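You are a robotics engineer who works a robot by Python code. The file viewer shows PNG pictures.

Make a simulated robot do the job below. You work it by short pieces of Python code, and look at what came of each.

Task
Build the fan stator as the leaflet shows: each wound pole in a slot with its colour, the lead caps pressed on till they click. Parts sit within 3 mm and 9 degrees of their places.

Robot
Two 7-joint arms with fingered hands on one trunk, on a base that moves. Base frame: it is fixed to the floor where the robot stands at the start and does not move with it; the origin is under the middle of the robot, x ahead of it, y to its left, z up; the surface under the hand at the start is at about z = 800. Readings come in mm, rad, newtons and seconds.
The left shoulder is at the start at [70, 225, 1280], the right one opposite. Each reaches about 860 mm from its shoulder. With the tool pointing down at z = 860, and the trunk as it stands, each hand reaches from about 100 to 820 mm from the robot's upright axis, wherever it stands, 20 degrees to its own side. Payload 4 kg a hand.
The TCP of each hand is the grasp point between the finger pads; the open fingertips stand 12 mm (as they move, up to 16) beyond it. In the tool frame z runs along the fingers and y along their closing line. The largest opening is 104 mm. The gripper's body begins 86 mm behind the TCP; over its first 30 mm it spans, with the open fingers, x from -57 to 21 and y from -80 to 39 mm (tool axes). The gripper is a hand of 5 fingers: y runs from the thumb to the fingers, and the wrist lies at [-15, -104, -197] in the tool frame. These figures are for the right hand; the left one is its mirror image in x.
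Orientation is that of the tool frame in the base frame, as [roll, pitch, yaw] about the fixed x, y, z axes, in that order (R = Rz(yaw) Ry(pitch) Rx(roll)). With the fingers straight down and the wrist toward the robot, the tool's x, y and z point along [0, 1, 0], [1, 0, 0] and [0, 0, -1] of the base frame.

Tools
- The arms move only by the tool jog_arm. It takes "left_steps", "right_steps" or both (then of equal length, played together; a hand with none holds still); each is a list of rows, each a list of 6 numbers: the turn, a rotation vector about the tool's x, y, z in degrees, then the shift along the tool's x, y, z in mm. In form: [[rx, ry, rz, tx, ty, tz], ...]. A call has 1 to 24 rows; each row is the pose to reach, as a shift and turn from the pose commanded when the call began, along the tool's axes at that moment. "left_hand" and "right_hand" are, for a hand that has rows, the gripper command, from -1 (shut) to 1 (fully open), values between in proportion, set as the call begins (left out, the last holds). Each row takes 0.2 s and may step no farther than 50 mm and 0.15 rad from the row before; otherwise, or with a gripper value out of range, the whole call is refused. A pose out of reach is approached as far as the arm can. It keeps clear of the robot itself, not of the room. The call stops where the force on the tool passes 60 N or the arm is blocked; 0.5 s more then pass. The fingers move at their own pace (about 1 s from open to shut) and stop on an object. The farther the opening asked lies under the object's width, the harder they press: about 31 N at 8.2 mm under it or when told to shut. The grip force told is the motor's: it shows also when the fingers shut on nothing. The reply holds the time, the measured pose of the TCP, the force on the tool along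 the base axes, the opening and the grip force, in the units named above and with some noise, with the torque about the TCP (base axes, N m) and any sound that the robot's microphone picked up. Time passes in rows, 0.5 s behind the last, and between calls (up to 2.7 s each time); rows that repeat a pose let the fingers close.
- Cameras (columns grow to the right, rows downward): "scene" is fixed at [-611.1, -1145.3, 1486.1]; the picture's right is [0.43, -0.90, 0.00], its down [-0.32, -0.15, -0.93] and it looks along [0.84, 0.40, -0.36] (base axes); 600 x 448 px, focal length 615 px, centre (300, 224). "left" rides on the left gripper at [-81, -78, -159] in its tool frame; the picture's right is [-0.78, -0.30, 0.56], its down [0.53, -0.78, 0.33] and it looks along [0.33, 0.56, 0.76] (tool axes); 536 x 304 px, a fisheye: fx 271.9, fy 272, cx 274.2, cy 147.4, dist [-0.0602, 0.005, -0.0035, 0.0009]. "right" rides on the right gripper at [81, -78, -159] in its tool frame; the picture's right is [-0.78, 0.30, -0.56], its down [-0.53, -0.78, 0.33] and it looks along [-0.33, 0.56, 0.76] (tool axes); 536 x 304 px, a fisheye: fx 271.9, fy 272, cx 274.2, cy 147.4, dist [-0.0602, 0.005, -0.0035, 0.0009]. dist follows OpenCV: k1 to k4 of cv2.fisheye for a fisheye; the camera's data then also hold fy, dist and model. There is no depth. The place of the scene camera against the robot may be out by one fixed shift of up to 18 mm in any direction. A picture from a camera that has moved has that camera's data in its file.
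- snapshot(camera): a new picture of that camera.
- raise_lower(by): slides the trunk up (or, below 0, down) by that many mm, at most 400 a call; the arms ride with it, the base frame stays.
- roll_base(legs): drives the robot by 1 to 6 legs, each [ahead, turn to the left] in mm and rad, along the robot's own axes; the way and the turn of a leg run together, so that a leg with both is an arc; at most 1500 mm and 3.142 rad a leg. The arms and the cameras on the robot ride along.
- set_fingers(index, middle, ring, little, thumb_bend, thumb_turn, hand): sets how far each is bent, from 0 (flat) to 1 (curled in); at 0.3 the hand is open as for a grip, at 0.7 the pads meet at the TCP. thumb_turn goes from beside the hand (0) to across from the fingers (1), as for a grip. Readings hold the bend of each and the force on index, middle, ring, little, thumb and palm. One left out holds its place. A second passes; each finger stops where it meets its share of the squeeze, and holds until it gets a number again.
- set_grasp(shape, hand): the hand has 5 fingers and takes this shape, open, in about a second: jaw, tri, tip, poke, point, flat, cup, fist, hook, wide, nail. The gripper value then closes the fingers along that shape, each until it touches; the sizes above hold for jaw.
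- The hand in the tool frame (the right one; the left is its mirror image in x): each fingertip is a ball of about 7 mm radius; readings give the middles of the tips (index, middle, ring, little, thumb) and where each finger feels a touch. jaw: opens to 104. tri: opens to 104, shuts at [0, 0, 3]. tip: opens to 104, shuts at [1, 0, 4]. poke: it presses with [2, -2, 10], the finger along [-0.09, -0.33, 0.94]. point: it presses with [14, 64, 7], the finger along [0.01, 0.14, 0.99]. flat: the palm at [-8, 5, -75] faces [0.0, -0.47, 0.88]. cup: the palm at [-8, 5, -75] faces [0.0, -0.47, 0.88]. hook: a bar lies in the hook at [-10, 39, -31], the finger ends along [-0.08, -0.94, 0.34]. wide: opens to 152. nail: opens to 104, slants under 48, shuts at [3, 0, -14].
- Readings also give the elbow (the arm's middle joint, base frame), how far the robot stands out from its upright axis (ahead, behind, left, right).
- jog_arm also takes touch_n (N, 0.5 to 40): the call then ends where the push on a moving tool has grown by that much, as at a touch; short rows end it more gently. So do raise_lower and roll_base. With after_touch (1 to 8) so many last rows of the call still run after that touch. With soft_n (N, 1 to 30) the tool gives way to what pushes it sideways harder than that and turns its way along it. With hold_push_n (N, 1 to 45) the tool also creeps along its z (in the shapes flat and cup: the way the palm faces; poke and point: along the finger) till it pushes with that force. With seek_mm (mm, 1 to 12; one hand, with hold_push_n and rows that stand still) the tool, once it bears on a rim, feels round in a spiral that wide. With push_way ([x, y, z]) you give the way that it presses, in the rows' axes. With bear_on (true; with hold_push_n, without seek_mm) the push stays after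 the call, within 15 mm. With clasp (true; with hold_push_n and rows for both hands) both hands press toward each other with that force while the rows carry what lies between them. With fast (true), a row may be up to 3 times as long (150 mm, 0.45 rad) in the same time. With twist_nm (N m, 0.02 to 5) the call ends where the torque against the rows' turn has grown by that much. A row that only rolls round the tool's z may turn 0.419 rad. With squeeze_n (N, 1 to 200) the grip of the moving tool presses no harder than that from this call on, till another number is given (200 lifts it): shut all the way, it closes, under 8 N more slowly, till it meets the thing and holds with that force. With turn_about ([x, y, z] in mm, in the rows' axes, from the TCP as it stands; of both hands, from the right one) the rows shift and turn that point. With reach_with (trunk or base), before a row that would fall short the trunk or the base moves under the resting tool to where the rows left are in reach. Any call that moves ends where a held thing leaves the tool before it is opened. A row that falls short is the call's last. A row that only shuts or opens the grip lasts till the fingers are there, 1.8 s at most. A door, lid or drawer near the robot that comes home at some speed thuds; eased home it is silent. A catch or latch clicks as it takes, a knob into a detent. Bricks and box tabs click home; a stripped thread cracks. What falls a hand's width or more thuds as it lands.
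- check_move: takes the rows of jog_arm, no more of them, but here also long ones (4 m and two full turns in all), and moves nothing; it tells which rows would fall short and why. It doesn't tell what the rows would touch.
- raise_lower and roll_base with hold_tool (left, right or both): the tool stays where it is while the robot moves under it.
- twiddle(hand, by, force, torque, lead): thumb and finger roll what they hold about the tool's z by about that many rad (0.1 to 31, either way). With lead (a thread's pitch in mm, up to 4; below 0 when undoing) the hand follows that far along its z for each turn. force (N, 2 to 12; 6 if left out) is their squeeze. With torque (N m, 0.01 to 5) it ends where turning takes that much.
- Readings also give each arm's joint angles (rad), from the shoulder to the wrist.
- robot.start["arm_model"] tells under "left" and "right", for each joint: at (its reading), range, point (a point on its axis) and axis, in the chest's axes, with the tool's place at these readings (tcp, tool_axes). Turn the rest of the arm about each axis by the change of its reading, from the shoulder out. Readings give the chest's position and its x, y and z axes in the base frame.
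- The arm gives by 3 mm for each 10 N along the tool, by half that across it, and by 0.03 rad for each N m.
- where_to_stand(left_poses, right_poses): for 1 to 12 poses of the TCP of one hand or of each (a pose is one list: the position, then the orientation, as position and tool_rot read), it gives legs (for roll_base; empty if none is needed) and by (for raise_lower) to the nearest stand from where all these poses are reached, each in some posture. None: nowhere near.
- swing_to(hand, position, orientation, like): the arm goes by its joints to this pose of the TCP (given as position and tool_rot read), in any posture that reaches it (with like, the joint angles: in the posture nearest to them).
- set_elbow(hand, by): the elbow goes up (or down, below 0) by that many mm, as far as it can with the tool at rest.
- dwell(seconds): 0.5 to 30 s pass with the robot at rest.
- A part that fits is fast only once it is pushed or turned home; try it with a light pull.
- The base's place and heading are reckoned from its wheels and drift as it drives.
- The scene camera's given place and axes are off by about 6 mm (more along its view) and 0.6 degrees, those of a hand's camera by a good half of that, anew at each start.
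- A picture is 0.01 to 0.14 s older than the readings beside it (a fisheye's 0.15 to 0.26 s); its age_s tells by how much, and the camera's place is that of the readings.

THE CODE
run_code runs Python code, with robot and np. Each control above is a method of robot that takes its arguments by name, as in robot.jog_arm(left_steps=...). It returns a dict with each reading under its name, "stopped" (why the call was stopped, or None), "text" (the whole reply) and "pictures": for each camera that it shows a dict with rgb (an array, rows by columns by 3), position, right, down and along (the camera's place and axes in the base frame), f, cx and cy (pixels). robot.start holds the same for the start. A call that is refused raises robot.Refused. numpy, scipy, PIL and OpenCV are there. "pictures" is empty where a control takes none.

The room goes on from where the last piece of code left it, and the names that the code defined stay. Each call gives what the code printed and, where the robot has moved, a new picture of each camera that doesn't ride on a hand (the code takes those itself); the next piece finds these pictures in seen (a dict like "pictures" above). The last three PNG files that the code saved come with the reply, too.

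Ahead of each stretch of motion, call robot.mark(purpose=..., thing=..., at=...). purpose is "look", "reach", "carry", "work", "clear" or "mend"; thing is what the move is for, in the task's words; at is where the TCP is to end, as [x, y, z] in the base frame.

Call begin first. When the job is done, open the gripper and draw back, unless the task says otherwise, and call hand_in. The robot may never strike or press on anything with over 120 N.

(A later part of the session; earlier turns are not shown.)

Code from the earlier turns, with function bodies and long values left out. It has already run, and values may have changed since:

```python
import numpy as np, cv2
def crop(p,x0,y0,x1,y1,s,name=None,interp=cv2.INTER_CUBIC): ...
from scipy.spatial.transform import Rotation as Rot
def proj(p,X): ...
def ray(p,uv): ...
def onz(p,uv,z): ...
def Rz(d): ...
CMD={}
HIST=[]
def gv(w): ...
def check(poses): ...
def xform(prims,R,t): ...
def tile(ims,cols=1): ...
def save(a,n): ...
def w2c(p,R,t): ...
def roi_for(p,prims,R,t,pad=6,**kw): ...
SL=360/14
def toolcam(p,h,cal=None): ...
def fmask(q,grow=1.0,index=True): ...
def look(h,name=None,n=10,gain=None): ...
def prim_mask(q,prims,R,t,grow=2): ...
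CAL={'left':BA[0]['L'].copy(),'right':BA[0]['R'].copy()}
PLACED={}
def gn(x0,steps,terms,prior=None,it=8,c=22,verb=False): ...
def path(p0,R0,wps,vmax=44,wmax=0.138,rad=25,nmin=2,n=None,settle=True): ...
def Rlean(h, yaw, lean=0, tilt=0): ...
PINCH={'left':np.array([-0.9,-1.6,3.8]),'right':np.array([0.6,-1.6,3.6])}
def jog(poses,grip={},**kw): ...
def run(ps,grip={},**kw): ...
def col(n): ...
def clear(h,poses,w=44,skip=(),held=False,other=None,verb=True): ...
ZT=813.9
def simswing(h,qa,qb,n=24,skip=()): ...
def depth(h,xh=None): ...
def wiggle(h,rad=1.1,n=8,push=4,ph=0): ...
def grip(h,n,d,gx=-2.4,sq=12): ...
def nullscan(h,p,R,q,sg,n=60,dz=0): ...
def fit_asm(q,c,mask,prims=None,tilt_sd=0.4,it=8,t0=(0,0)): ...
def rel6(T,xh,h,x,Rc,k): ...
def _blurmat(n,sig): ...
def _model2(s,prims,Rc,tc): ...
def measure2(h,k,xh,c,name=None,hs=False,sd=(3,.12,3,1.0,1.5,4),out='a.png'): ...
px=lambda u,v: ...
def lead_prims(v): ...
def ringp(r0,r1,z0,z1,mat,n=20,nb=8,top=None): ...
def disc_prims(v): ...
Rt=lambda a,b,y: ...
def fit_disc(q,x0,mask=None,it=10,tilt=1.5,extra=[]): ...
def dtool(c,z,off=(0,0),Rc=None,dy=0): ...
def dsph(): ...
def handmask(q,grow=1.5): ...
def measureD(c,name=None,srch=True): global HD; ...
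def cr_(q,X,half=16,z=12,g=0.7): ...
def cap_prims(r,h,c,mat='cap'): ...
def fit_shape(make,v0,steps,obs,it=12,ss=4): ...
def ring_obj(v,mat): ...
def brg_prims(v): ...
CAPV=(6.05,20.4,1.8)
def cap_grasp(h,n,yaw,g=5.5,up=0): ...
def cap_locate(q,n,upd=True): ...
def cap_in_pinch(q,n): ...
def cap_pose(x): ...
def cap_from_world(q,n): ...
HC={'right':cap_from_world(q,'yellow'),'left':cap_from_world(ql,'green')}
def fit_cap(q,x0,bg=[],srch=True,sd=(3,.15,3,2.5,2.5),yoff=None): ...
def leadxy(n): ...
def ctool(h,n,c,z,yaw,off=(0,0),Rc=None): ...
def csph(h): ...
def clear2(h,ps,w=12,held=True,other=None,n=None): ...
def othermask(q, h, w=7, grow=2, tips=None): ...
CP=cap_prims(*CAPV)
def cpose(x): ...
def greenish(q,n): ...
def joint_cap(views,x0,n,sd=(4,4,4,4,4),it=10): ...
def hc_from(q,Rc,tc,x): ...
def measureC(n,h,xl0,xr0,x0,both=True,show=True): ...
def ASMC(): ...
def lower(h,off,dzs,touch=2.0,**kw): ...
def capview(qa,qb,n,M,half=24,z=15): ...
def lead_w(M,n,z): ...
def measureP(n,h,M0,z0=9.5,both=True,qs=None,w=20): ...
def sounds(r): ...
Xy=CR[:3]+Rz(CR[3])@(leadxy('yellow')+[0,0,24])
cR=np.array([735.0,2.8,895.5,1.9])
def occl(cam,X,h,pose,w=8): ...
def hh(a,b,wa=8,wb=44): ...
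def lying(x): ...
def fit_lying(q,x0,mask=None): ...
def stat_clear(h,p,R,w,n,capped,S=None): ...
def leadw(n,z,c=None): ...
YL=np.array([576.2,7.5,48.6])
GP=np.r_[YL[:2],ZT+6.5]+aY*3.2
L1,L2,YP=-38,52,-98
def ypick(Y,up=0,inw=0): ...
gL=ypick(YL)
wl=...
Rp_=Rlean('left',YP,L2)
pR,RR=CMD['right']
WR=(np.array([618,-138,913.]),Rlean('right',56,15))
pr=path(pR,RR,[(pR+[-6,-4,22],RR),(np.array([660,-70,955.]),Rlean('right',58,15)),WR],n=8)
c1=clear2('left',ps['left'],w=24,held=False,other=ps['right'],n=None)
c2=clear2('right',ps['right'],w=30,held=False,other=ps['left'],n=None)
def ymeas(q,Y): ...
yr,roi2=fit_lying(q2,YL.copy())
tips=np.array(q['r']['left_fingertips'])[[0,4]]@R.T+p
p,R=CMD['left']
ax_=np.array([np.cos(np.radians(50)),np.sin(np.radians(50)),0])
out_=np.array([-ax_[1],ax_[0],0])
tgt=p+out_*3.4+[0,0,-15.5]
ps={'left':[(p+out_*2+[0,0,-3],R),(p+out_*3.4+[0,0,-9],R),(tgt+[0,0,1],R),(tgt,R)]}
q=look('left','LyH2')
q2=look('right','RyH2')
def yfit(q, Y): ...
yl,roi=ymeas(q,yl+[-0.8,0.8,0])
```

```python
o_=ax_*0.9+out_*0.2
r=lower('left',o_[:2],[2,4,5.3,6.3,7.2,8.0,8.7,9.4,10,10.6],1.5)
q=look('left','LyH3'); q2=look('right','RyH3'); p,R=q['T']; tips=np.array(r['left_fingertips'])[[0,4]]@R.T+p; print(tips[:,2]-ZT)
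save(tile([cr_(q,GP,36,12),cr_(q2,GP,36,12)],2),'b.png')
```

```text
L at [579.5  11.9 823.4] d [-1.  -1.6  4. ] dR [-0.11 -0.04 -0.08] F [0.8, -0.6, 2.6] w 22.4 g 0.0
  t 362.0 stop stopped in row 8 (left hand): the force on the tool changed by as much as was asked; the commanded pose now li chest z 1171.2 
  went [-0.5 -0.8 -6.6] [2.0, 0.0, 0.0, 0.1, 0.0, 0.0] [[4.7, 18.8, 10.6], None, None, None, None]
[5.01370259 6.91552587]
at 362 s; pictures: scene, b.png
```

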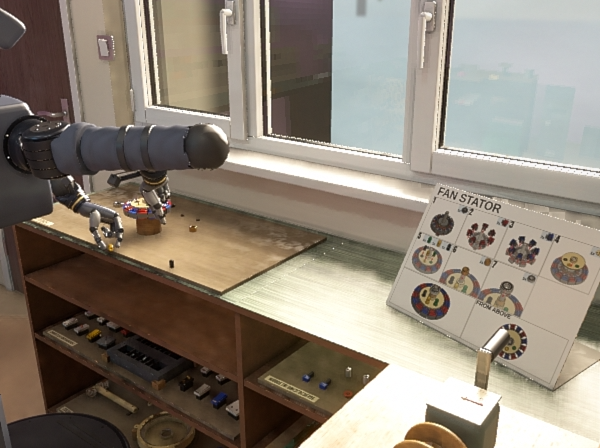

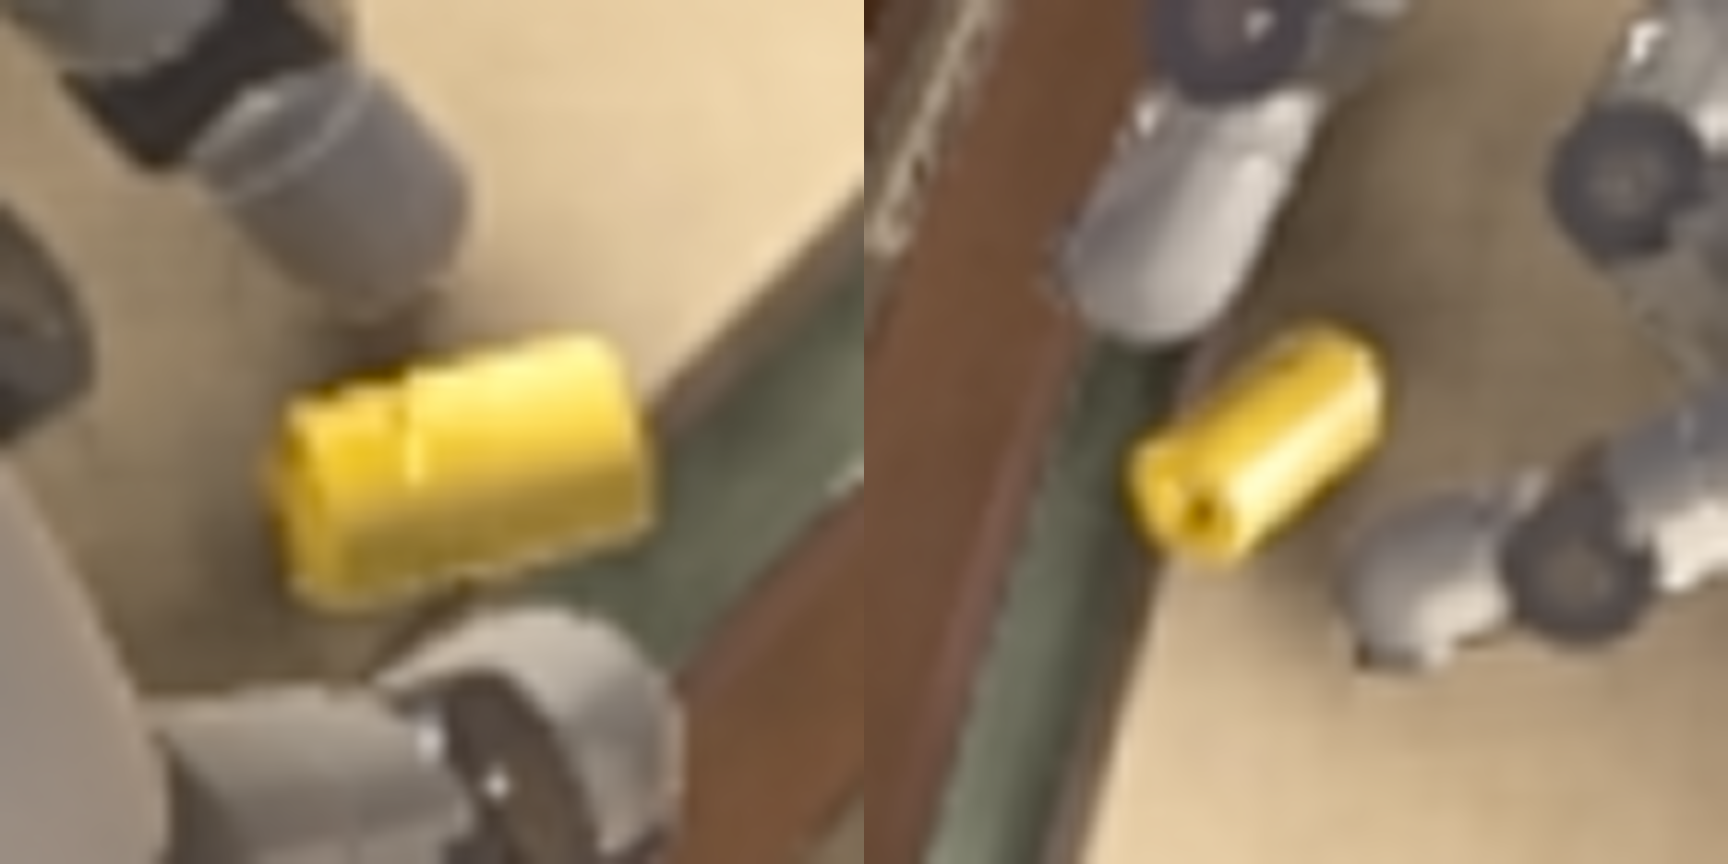

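```python
def cpx(q,X,half,z,xy,dx=0): 
    c=proj(q,np.array(X,float)).round().astype(int); return np.array([max(c[0]-half,0)+(xy[0]-dx+.5)/z-.5,max(c[1]-half,0)+(xy[1]+.5)/z-.5])
def tri2(qa,ua,qb,ub):
    da,db=ray(qa,ua),ray(qb,ub); A=np.c_[da,-db]; s=np.linalg.lstsq(A,qb['position']-qa['position'],rcond=None)[0]; Pa,Pb=qa['position']+s[0]*da,qb['position']+s[1]*db; return (Pa+Pb)/2,Pa-Pb
pts={'cap':((469,469),(1258,443)),'index':((378,222),(1415,578)),'thumb':((555,738),(1150,270))}; W={}
for k,(a,b) in pts.items(): W[k],e=tri2(q,cpx(q,GP,36,12,a),q2,cpx(q2,GP,36,12,b,864)); print(k,W[k].round(1),e.round(1))
for k in('index','thumb'): print(k,((W[k]-W['cap'])@Rz(49)).round(1))
print((tips-W['cap'])@Rz(49)); print((proj(q,tips)-(proj(q,GP).round()-36))*12+6, r['left_fingertips'])
c0=onz(q,cpx(q,GP,36,12,(469,469)),ZT+6.05); print(c0,(tips-c0)@Rz(49))
```

```text
cap [575.8   9.5 817.8] [ 0.2 -0.1  0.1]
index [590.1  -1.4 820. ] [-1.8  0.4 -0.7]
thumb [562.3  22.5 820.1] [-0.  0. -0.]
index [  1.1 -17.9   2.2]
thumb [ 1.  18.8  2.4]
[[  1.84606519 -18.06359496   1.12290046]
 [  2.96220484  17.53959732   3.02472374]]
[[355.54771185 220.40953859]
 [516.86377052 724.24150685]] [[1.0, 16.9, 5.0], [9.3, -2.1, -47.0], [26.0, -7.0, -54.4], [35.8, -8.1, -62.4], [0.5, -18.7, 2.8]]
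[575.50739163  10.35034588 819.95      ] [[  1.3943113  -18.9028187   -1.03629741]
 [  2.51045095  16.70037358   0.86552587]]
at 362 s; pictures: none, as the robot has not moved
```

```python
p,R=CMD['left']; t_=p-out_*2.2+ax_*1.3
r=jog({'left':[(t_,R)]*4},{'left':-1},squeeze_n=5); print(r['left_fingertips'],r['left_finger forces'],r.get('left_touch'))
q=look('left','LyG',n=6); q2=look('right','RyG',n=6)
save(tile([cr_(q,GP,36,12),cr_(q2,GP,36,12)],2),'b.png')
```

```text
L at [582.   12.9 824.1] d [0.  1.4 0.7] dR [0.14 0.04 0.15] F [0.07, -0.18, 1.07] w 6.9 g 3.3
  t 363.3 stop None chest z 1171.2 
[[-1.3, 8.6, 3.7], [9.2, -2.1, -49.8], [25.5, -7.2, -58.6], [35.7, -7.8, -64.5], [0.5, -12.6, 2.7]] [3.0, 0.0, 0.0, 0.0, 3.1, 0.1] [[0.1, 4.0, 5.2], None, None, None, [1.2, -8.2, 4.8]]
at 363 s; pictures: scene, b.png
```

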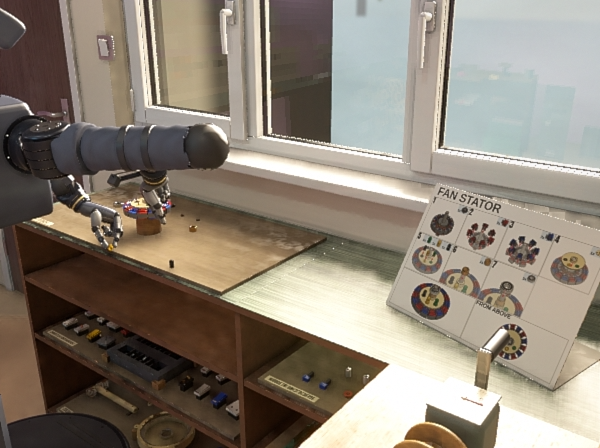

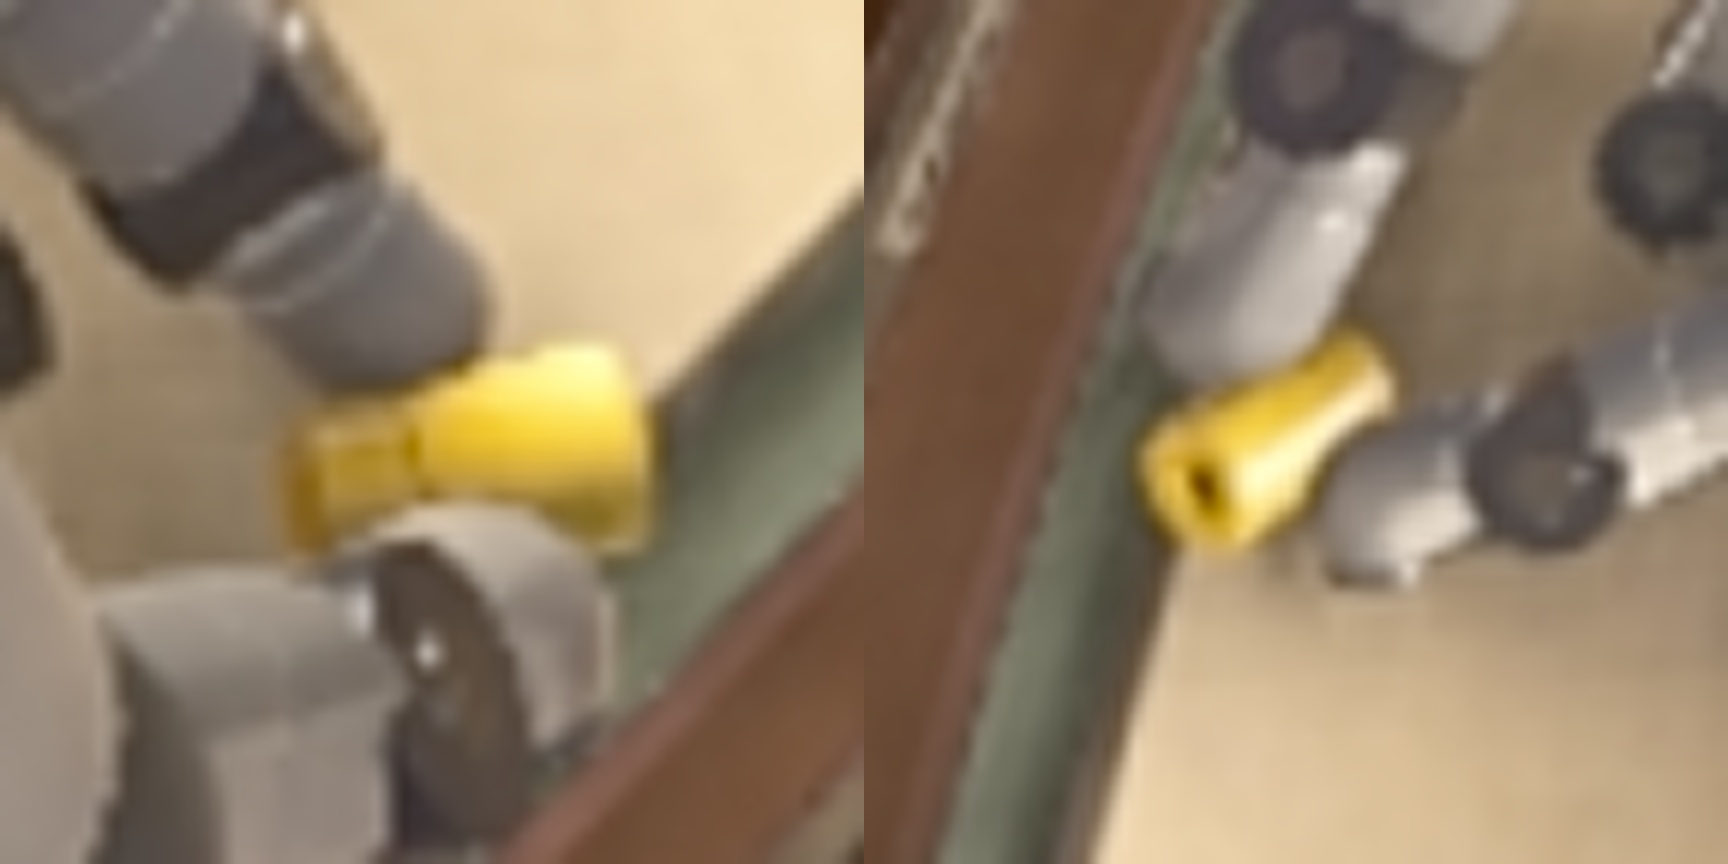

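```python
pts={'cap':((468,468),(1272,440)),'index':((398,305),(1392,500)),'thumb':((500,625),(1228,315))}; W={}
for k,(a,b) in pts.items(): W[k],e=tri2(q,cpx(q,GP,36,12,a),q2,cpx(q2,GP,36,12,b,864)); print(k,W[k].round(1),e.round(1))
for k in('index','thumb'): print(k,((W[k]-W['cap'])@Rz(45)).round(1))
p,R=q['T']; tips=np.array(r['left_fingertips'])[[0,4]]@R.T+p; tch=np.array(r['left_touch'][::4])@R.T+p
print('tips over board',tips[:,2]-ZT,'touch',tch[:,2]-ZT,(tips-W['cap'])@Rz(45))
print(r['left_bend'],r['left_mean force'],r['left_ft_torque'])
for hh_ in HIST:
    rr=hh_[-1]; h=hh_[0]
    if rr['time']>315 and rr.get(h+'_touch') and rr[h+'_touch'][0] and rr[h+'_touch'][4]:
        t=np.array(rr[h+'_fingertips'])[[0,4]]; c=np.array(rr[h+'_touch'][::4]); print(h,rr['time'],rr[h+'_grip_force'],'tips apart',np.linalg.norm(t[0]-t[1]).round(1),'touches apart',np.linalg.norm(c[0]-c[1]).round(1),'offset',(c.mean(0)-t.mean(0)).round(1),rr[h+'_bend'][::4])
```

```text
cap [575.9   9.7 818.3] [ 0. -0.  0.]
index [585.2   4.2 822.5] [-1.8  0.4 -0.6]
thumb [568.7  18.8 821.9] [-0.4  0.1 -0.1]
index [  2.6 -10.5   4.2]
thumb [ 1.3 11.6  3.5]
tips over board [7.50835873 7.12856472] touch [5.45077019 5.05428218] [[  3.11237704 -11.7043844    3.08954768]
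 [  3.73659833   9.58284426   2.70975368]]
[0.67, 0.95, 0.97, 0.98, 0.66, 1.0] [0.07, -0.18, 1.07] [0.02, -0.01, 0.01]
right 316.9 13.4 tips apart 20.3 touches apart 11.4 offset [ 1.6  0.5 -0.7] [0.69, 0.66]
left 316.9 8.4 tips apart 21.5 touches apart 12.1 offset [1.6 0.7 0.9] [0.69, 0.65]
left 319.2 6.5 tips apart 20.7 touches apart 12.6 offset [ 1.6 -0.4 -0.1] [0.68, 0.65]
left 320.2 5.9 tips apart 20.8 touches apart 12.8 offset [0.8 0.4 0.5] [0.68, 0.65]
left 323.4 8.7 tips apart 20.1 touches apart 11.5 offset [0.8 1.6 0.2] [0.68, 0.66]
left 325.2 13.7 tips apart 19.6 touches apart 12.5 offset [ 1.2  0.6 -0.5] [0.69, 0.65]
right 335.8 14.3 tips apart 20.2 touches apart 10.9 offset [ 1.2  0.7 -0.2] [0.69, 0.65]
left 363.3 3.3 tips apart 21.3 touches apart 12.3 offset [ 1.  -0.1  1.8] [0.67, 0.66]
at 363 s; pictures: none, as the robot has not moved
```

```python
robot.mark(purpose='mend',thing='yellow lead cap (fallen)',at=(leadw('yellow',23)-Rp_@PINCH['left']).round(0).tolist())
p,R=CMD['left']; inw=np.array([0.98,-0.19,0])
ps={'left':[(p+[0,0,3]+inw*1,R),(p+[0,0,6]+inw*8,R),(p+[0,0,8]+inw*20,R),(p+[0,0,9]+inw*26,R),(p+[0,0,9]+inw*26.3,R)]}
clear2('left',ps['left'],w=8,held=False,n='yellow')
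r=jog(ps); print(r['left_fingertips'],r['left_finger forces'],r.get('left_touch'))
q0=q; q=look('left','LyG2',n=6); q2=look('right','RyG2',n=6); X=q['T'][0]+q['T'][1]@PINCH['left']; X0=q0['T'][0]+q0['T'][1]@PINCH['left']
save(tile([cr_(q0,X0,24,12),cr_(q,X,24,12),cr_(q2,X,24,12)],3),'b.png')
```

```text
left {'disc': (-7.7, 4, 12)}
L at [603.6   7.7 830.7] d [-4.3  0.9 -1.8] dR [-0.35 -0.52  0.54] F [-11.7, 4.2, -2.3] w 6.3 g 4.9
  t 364.8 stop None chest z 1170.6 
[[-1.3, 8.6, 3.7], [9.0, -2.4, -53.9], [25.1, -5.5, -61.4], [35.5, -6.8, -67.1], [0.5, -12.6, 2.7]] [3.8, 13.3, 0.0, 0.0, 3.4, 0.0] [[0.1, 3.8, 6.5], [11.7, 39.0, -77.4], None, None, [1.2, -6.3, 5.3]]
at 365 s; pictures: scene, b.png
```

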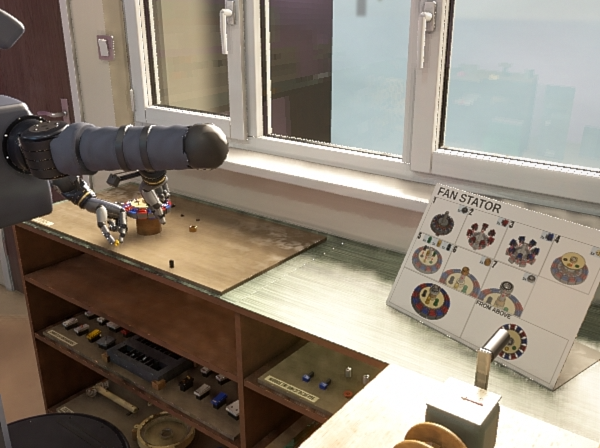

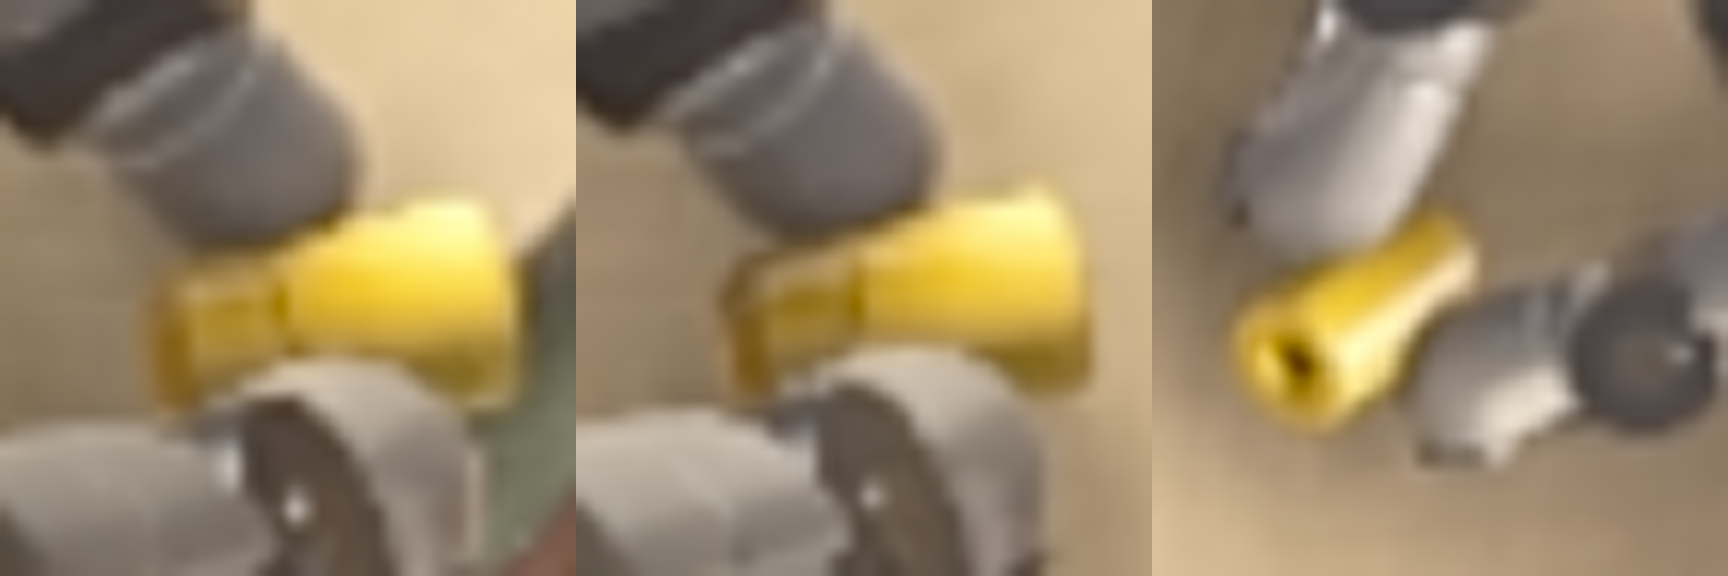

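```python
p,R=CMD['left']; Xc=p+R@np.array([11.7,39,-77.4]); d=(Xc-cR[:3])@Rz(cR[3]); print('contact in core frame: r %.1f angle %.1f z %.1f'%(np.hypot(*d[:2]),np.degrees(np.arctan2(d[1],d[0])),d[2]),'slot',np.degrees(np.arctan2(d[1],d[0]))/SL)
# cap in the hand, from the stereo and the grip
aw=np.array([np.cos(np.radians(45)),np.sin(np.radians(45)),0]); p0,R0=q0['T']
axt=R0.T@aw; v=np.cross([0,0,-1.],axt); v=v/np.linalg.norm(v)*np.degrees(np.arccos(-axt[2])); x0=np.r_[R0.T@(W['cap']+aw*(CAPV[1]/2-6)-p0),v[:2]]; print(x0.round(2))
def fit_cap2(q,q2,x0,n):
    h=q['h']; terms=[]; rois=[]; p,R=q['T']
    t=toolcam(q,h,CAL[h]); I3=w2c(t,np.eye(3),np.zeros(3)); m=np.maximum(fmask(q,0.6),greenish(q,n).astype(np.uint8))
    roi=roi_for(t,CP,*cap_pose(x0),pad=5,mask=m,ss=4,bg=12)
    x,f,C=gn(x0,[.25,.25,.3,1,1],[(roi,lambda x:(xform(CP,*cap_pose(x)),*I3),range(5))],prior=lambda x:4*(x-x0)/np.array([1.5,1,1.5,4,2]),it=10,c=20); print(x.round(2),f/roi.m.sum()); return x,roi
xh,roi=fit_cap2(q,q2,x0,'yellow'); save(roi.view(12),'a.png')
```

```text
contact in core frame: r 66.1 angle 158.5 z -9.2 slot 6.164647273611147
[  2.04  -3.02   4.97   4.38 -52.08]
[  3.4   -3.43   6.37  14.86 -49.74] 2.670690075569764
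at 365 s; pictures: a.png
```

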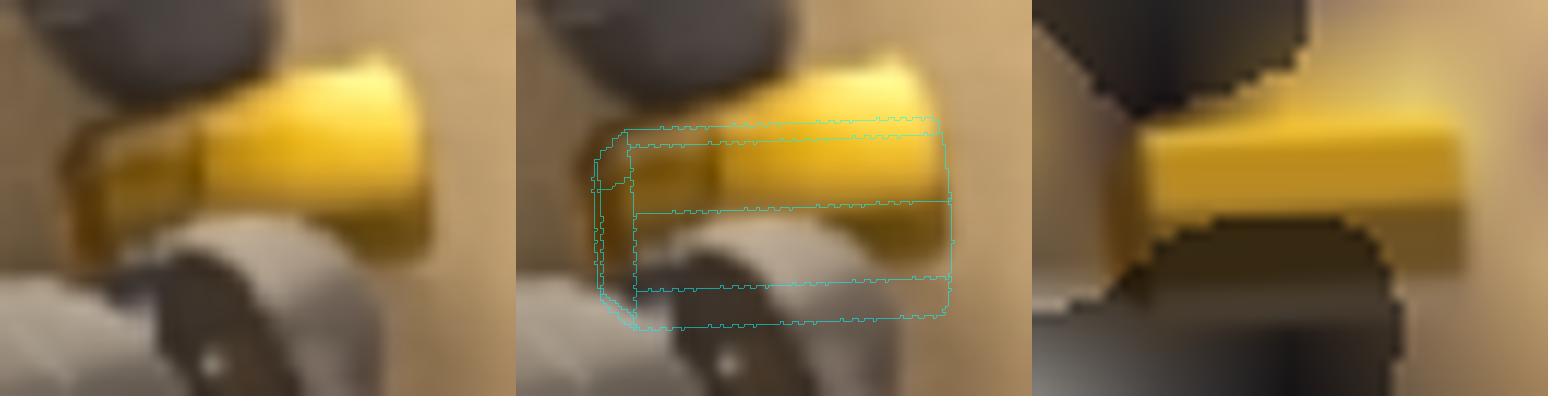

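```python
HC['left']=x0.copy(); CMD['left']=(HIST[-1][1].copy(),HIST[-1][2].copy()); p,R=CMD['left']; print(p)
def ctool2(h,n,c,z,yaw,lean,off=(0,0),Rc=None):
    Rc=Rz(c[3]) if Rc is None else Rc; Rh,th=cap_pose(HC[h]); R0=Rc@Rz(-c[3])@Rlean(h,yaw,lean); ax=R0@Rh[:,2]; v=np.cross(ax,Rc[:,2]); R=Rot.from_rotvec(v).as_matrix()@R0
    return c[:3]+Rc@(leadxy(n)+[off[0],off[1],z])-R@th,R
cL=np.array([733.6,3.0,895.0,1.9])
hv=ctool2('left','yellow',cL,29,YP,L2); print(hv[0],Rot.from_matrix(hv[1]@Rp_.T).as_rotvec(degrees=True))
wl=[(np.array([594,0,838.]),Rlean('left',-42,-34)),(np.array([592,-8,885.]),Rlean('left',-55,-8)),(np.array([625,0,940.]),Rlean('left',-77,22)),(hv[0]+[-32,2,18],Rlean('left',-93,45)),hv]
ps={'left':path(p,R,wl,rad=12)}; print(len(ps['left']),check(ps)[:30])
print([stat_clear('left',a,b,8,'yellow',['green'])['disc'][0] for a,b in ps['left']])
old=CMD['left']; CMD['left']=ps['left'][0]; c1=clear2('left',ps['left'][1:],w=8,n='yellow'); print(clear('left',ps['left'][1:],8,skip=('shaft','core','lead')+tuple(PLACED),verb=False)['other']); CMD['left']=old
T=ctool2('left','yellow',cL,10,YP,L2); print(stat_clear('left',*T,8,'yellow',['green']),stat_clear('left',*T,16,'yellow',['green']))
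print([a.round(0).tolist() for a,b in ps['left']])
```

```text
[607.8686497    6.81732991 832.50633113]
[698.6131793    6.53839316 940.03052192] [-3.78756247  0.35980165  0.        ]
16 every row is in reach
left fin
[-0.0, 1.1, 4.3, 13.7, 30.1, 42.6, 47.9, 43.6, 42.5, 41.6, 39.2, 40.0, 43.6, 33.6, 27.0, 26.8]
left {'disc': (-0.9, 0, 13), 'green': (14.3, 14, 0), 'hub': (17.0, 14, 24), 'shaft': (17.9, 14, 25)}
(34.6, 7, 3)
{'shaft': (21.5, 15), 'hub': (15.6, 15), 'disc': (7.8, 15), 'black': (18.3, 15), 'green': (8.6, 0)} {'shaft': (22.7, 15), 'hub': (16.8, 15), 'disc': (7.5, 15), 'black': (16.0, 15), 'green': (6.5, 0)}
[[595.0, 1.0, 839.0], [593.0, -2.0, 851.0], [593.0, -4.0, 863.0], [592.0, -6.0, 876.0], [594.0, -8.0, 888.0], [601.0, -6.0, 899.0], [607.0, -4.0, 911.0], [614.0, -3.0, 922.0], [621.0, -1.0, 933.0], [630.0, 1.0, 942.0], [641.0, 3.0, 947.0], [653.0, 6.0, 952.0], [664.0, 8.0, 957.0], [687.0, 7.0, 947.0], [698.0, 7.0, 940.0], [699.0, 7.0, 940.0]]
at 365 s; pictures: scene
```

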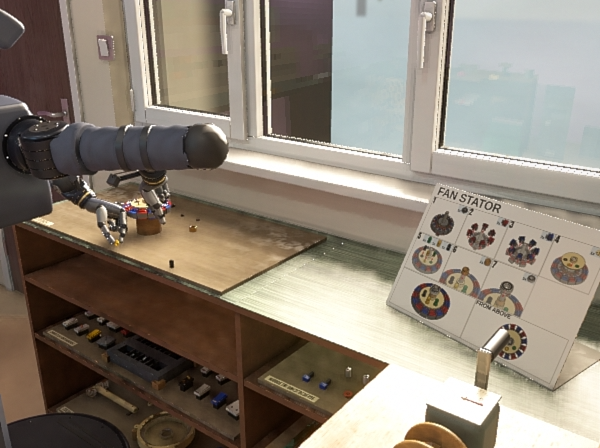

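```python
wl=[(np.array([585,2,837.]),Rlean('left',-40,-33)),(np.array([586,-2,880.]),Rlean('left',-48,-7)),(np.array([622,2,940.]),Rlean('left',-75,22)),(hv[0]+[-32,2,18],Rlean('left',-93,45)),hv]
ps={'left':path(p,R,wl,rad=10)}; ok=check(ps); print(len(ps['left']),ok[:30])
dd=[stat_clear('left',a,b,8,'yellow',['green'])['disc'][0] for a,b in ps['left']]; print(dd)
old=CMD['left']; CMD['left']=ps['left'][0]; c1=clear2('left',ps['left'][1:],w=8,n='yellow'); oth=clear('left',ps['left'][1:],8,skip=('shaft','core','lead')+tuple(PLACED),verb=False)['other']; CMD['left']=old; print(oth)
if ok.startswith('every') and min(v[0] for v in c1.values())>4.5 and oth[0]>20:
    r=run(ps); print(r['left_fingertips'],r['left_finger forces'],r.get('left_touch'))
    q=look('left','LyC',n=8); q2=look('right','RyC',n=8)
    save(tile([crop(q,0,0,536,304,1.7),crop(q2,0,0,536,304,1.7)],2),'a.png'); save(tile([cr_(q,Xy,36,12),cr_(q2,Xy,36,12)],2),'b.png')
```

```text
16 every row is in reach
left fin
[9.0, 13.3, 15.2, 21.5, 33.6, 43.7, 50.3, 45.7, 44.4, 43.0, 39.9, 40.2, 43.6, 33.8, 27.0, 26.8]
left {'disc': (10.5, 0, 12), 'green': (14.3, 14, 0), 'hub': (17.0, 14, 24), 'shaft': (17.9, 14, 25)}
(36.5, 7, 3)
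L at [699.7   4.4 939.5] d [ 1.  -2.2 -0.6] dR [ 0.21  0.28 -0.15] F [-0.1, 0.1, 0.2] w 4.0 g 5.3
  t 368.5 stop None chest z 1172.7 
[[-0.9, 8.6, 4.7], [9.5, -3.5, -55.5], [24.3, -5.2, -64.4], [36.0, -5.3, -69.0], [0.1, -12.3, 2.2]] [3.9, 0.0, 0.1, 0.1, 3.6, 0.1] [[0.1, 3.7, 6.4], None, None, None, [1.3, -6.8, 6.1]]
at 368 s; pictures: scene, a.png, b.png
```

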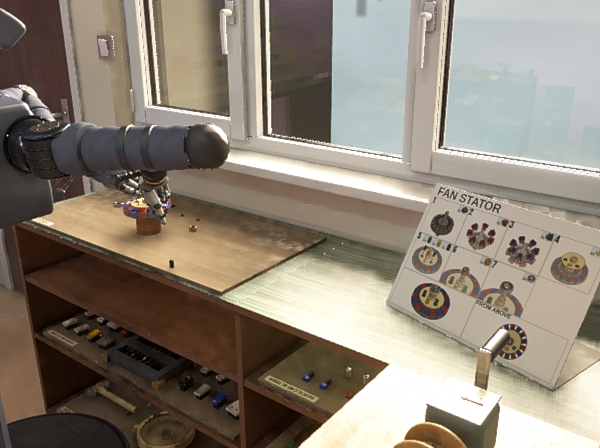

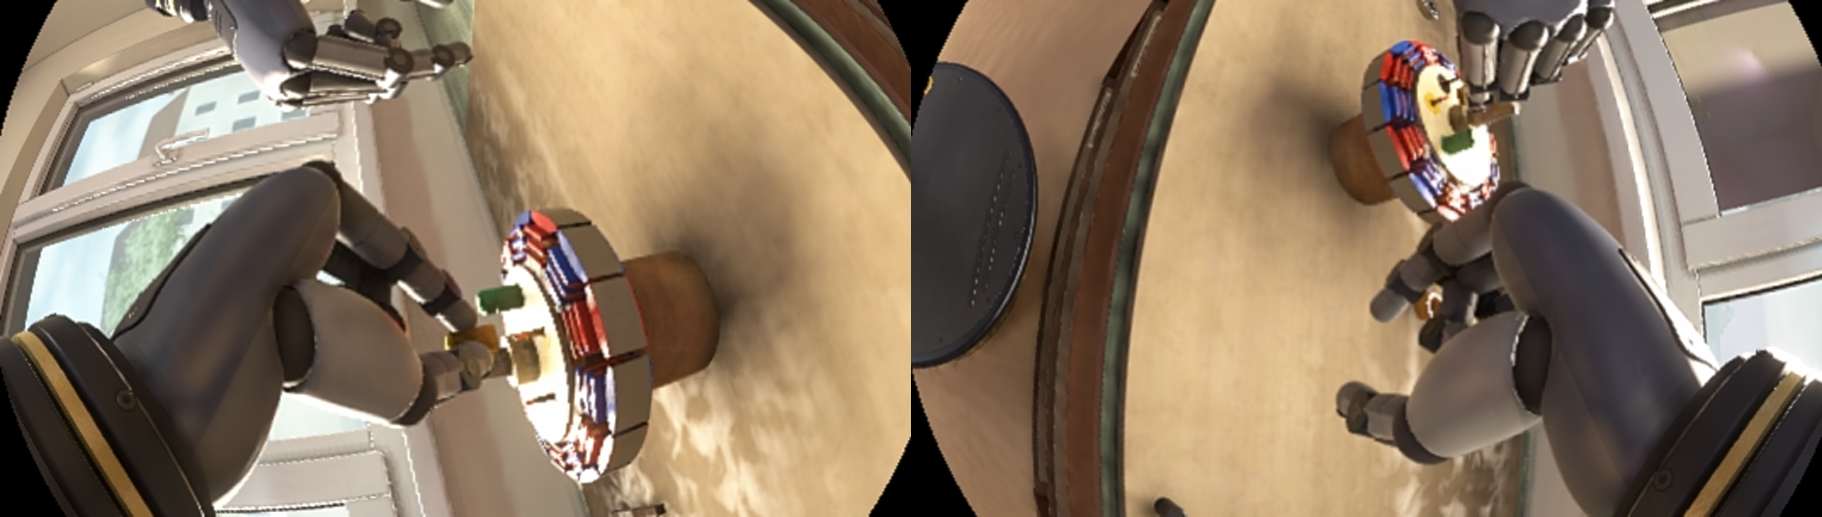

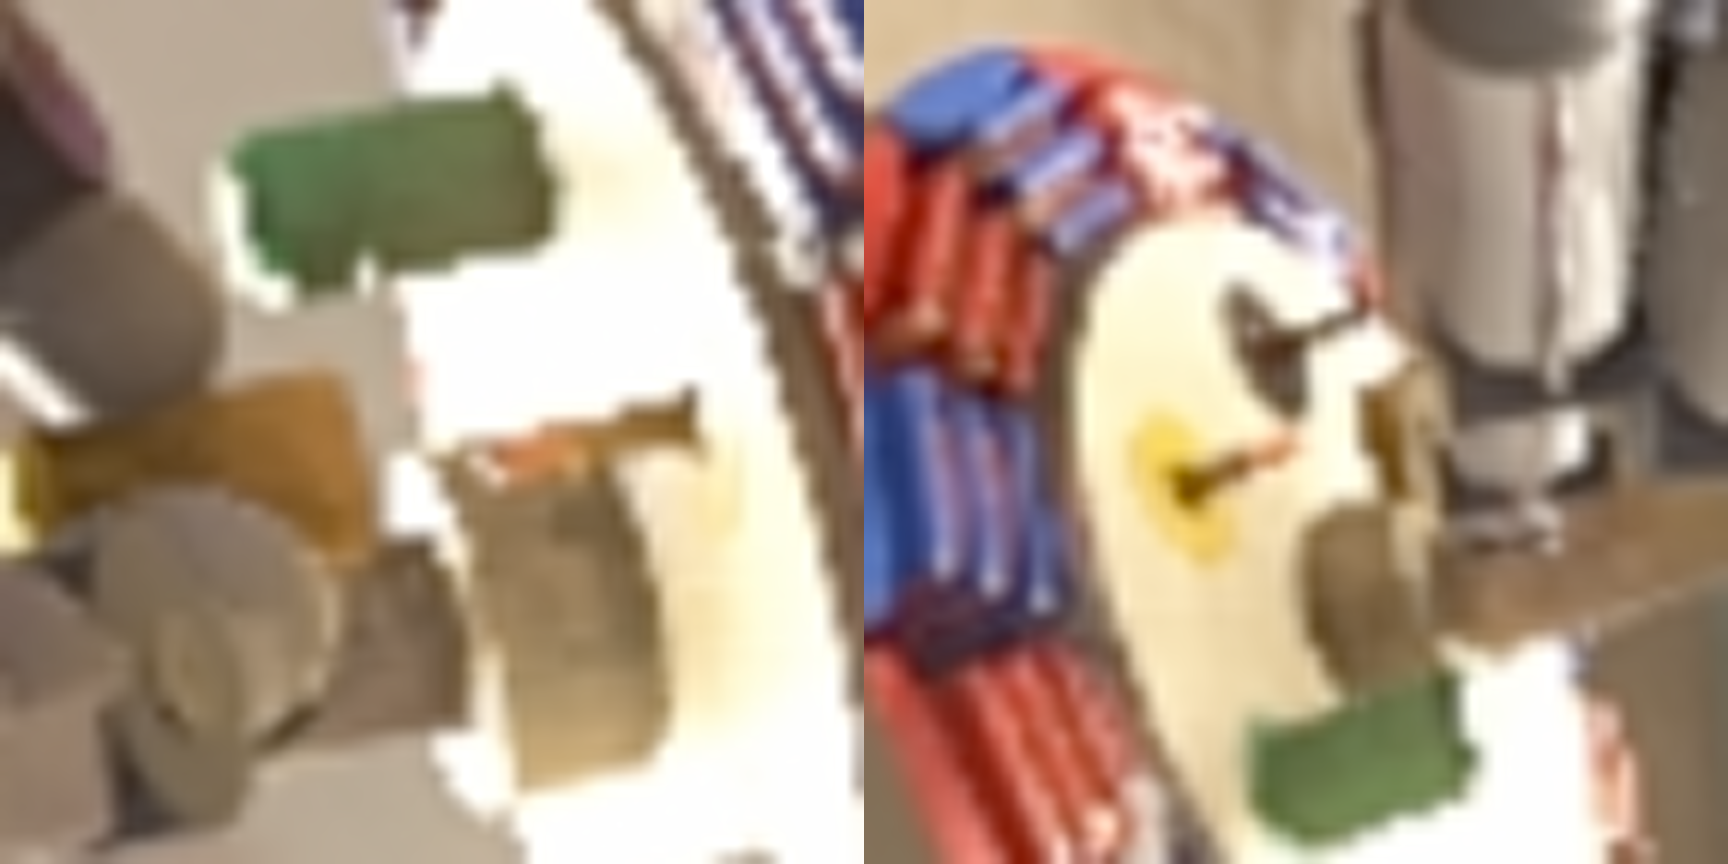

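```python
def measureS(n,h,q,q2,c0,c1,hc=None,w=8):
    V=[]; out=dict(q=q,q2=q2); p,R=q['T']; Rh,th=cap_pose(HC[h] if hc is None else hc); Rw,tw=R@Rh,p+R@th
    m=handmask(q)*prim_mask(q,CP,Rw,tw,3); xa,fa,ra,Ra=fit_asm(q,np.array(c0[:4],float),m,prims=ASMC(),tilt_sd=0.6,it=8); V.append((q,Ra,xa[:3],fmask(q,0.3))); out.update(xa=xa,Ra=Ra)
    ax=Ra.T@Rw[:,2]; x0=np.r_[Ra.T@(tw-xa[:3]),np.degrees([-ax[1],ax[0]])]; print('own core',xa.round(2),round(fa,2),'cap by stored grip',(x0[:3]-leadxy(n)).round(2),x0[3:].round(1))
    m=handmask(q2)*othermask(q2,h,w)*prim_mask(q2,CP,Rw,tw,4); xb,fb,rb,Rb=fit_asm(q2,np.array(c1[:4],float),m,prims=ASMC(),tilt_sd=0.6,it=8)
    V.append((q2,Rb,xb[:3],othermask(q2,h,w,grow=0.0)*handmask(q2))); out.update(xb=xb,Rb=Rb,V=V,x0=x0,ra=ra,rb=rb); print('other core',xb.round(2),round(fb,2)); return out
def overlay(M,n,x,half=30,z=14):
    ims=[]
    for (qq,Rc,tc,m) in M['V']:
        X=tc+Rc@(leadxy(n)+[0,0,26]); im=cr_(qq,X,half,z).copy(); o=proj(qq,X).round()-half
        def P(Y): return np.round(((proj(qq,tc+np.asarray(Y)@Rc.T)-o+.5)*z-.5)).astype(np.int32)
        Rk,tk=cpose(x); a=np.linspace(0,2*np.pi,40)
        for zz,rr in((0,CAPV[0]),(CAPV[1]-1.8,CAPV[0]),(CAPV[1],CAPV[0]-1.8)): cv2.polylines(im,[P(tk+np.c_[rr*np.cos(a),rr*np.sin(a),zz+0*a]@Rk.T)],True,(0,255,255),1)
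        cv2.polylines(im,[P([tk,tk+Rk[:,2]*CAPV[1]])],False,(0,255,255),1)
        cv2.polylines(im,[P([leadxy(n)+[0,0,8.2],leadxy(n)+[0,0,22]])],False,(0,0,255),1); ims.append(im)
    return tile(ims,2)
M=measureS('yellow','left',q,q2,cL,cR)
x,rois=joint_cap(M['V'],M['x0'],'yellow',sd=(3,3,3,3,3)); M['x']=x
save(tile([overlay(M,'yellow',M['x0']),overlay(M,'yellow',x)]),'a.png'); save(tile([M['ra'].view(3),M['rb'].view(4)]),'b.png')
```

```text
own core [734.58   3.82 893.69   1.59   0.03   0.68] 1.27 cap by stored grip [-1.1  -1.39 29.59] [ 0.1 -0.5]
other core [734.89   3.24 896.28   1.9    0.47  -0.76] 1.46
cap bottom from lead [-0.44 -0.76 30.24] tilt [ 0.6 -1.3] sd [0.1  0.07 0.05 0.39 0.43] fit 2.69
at 368 s; pictures: a.png, b.png
```

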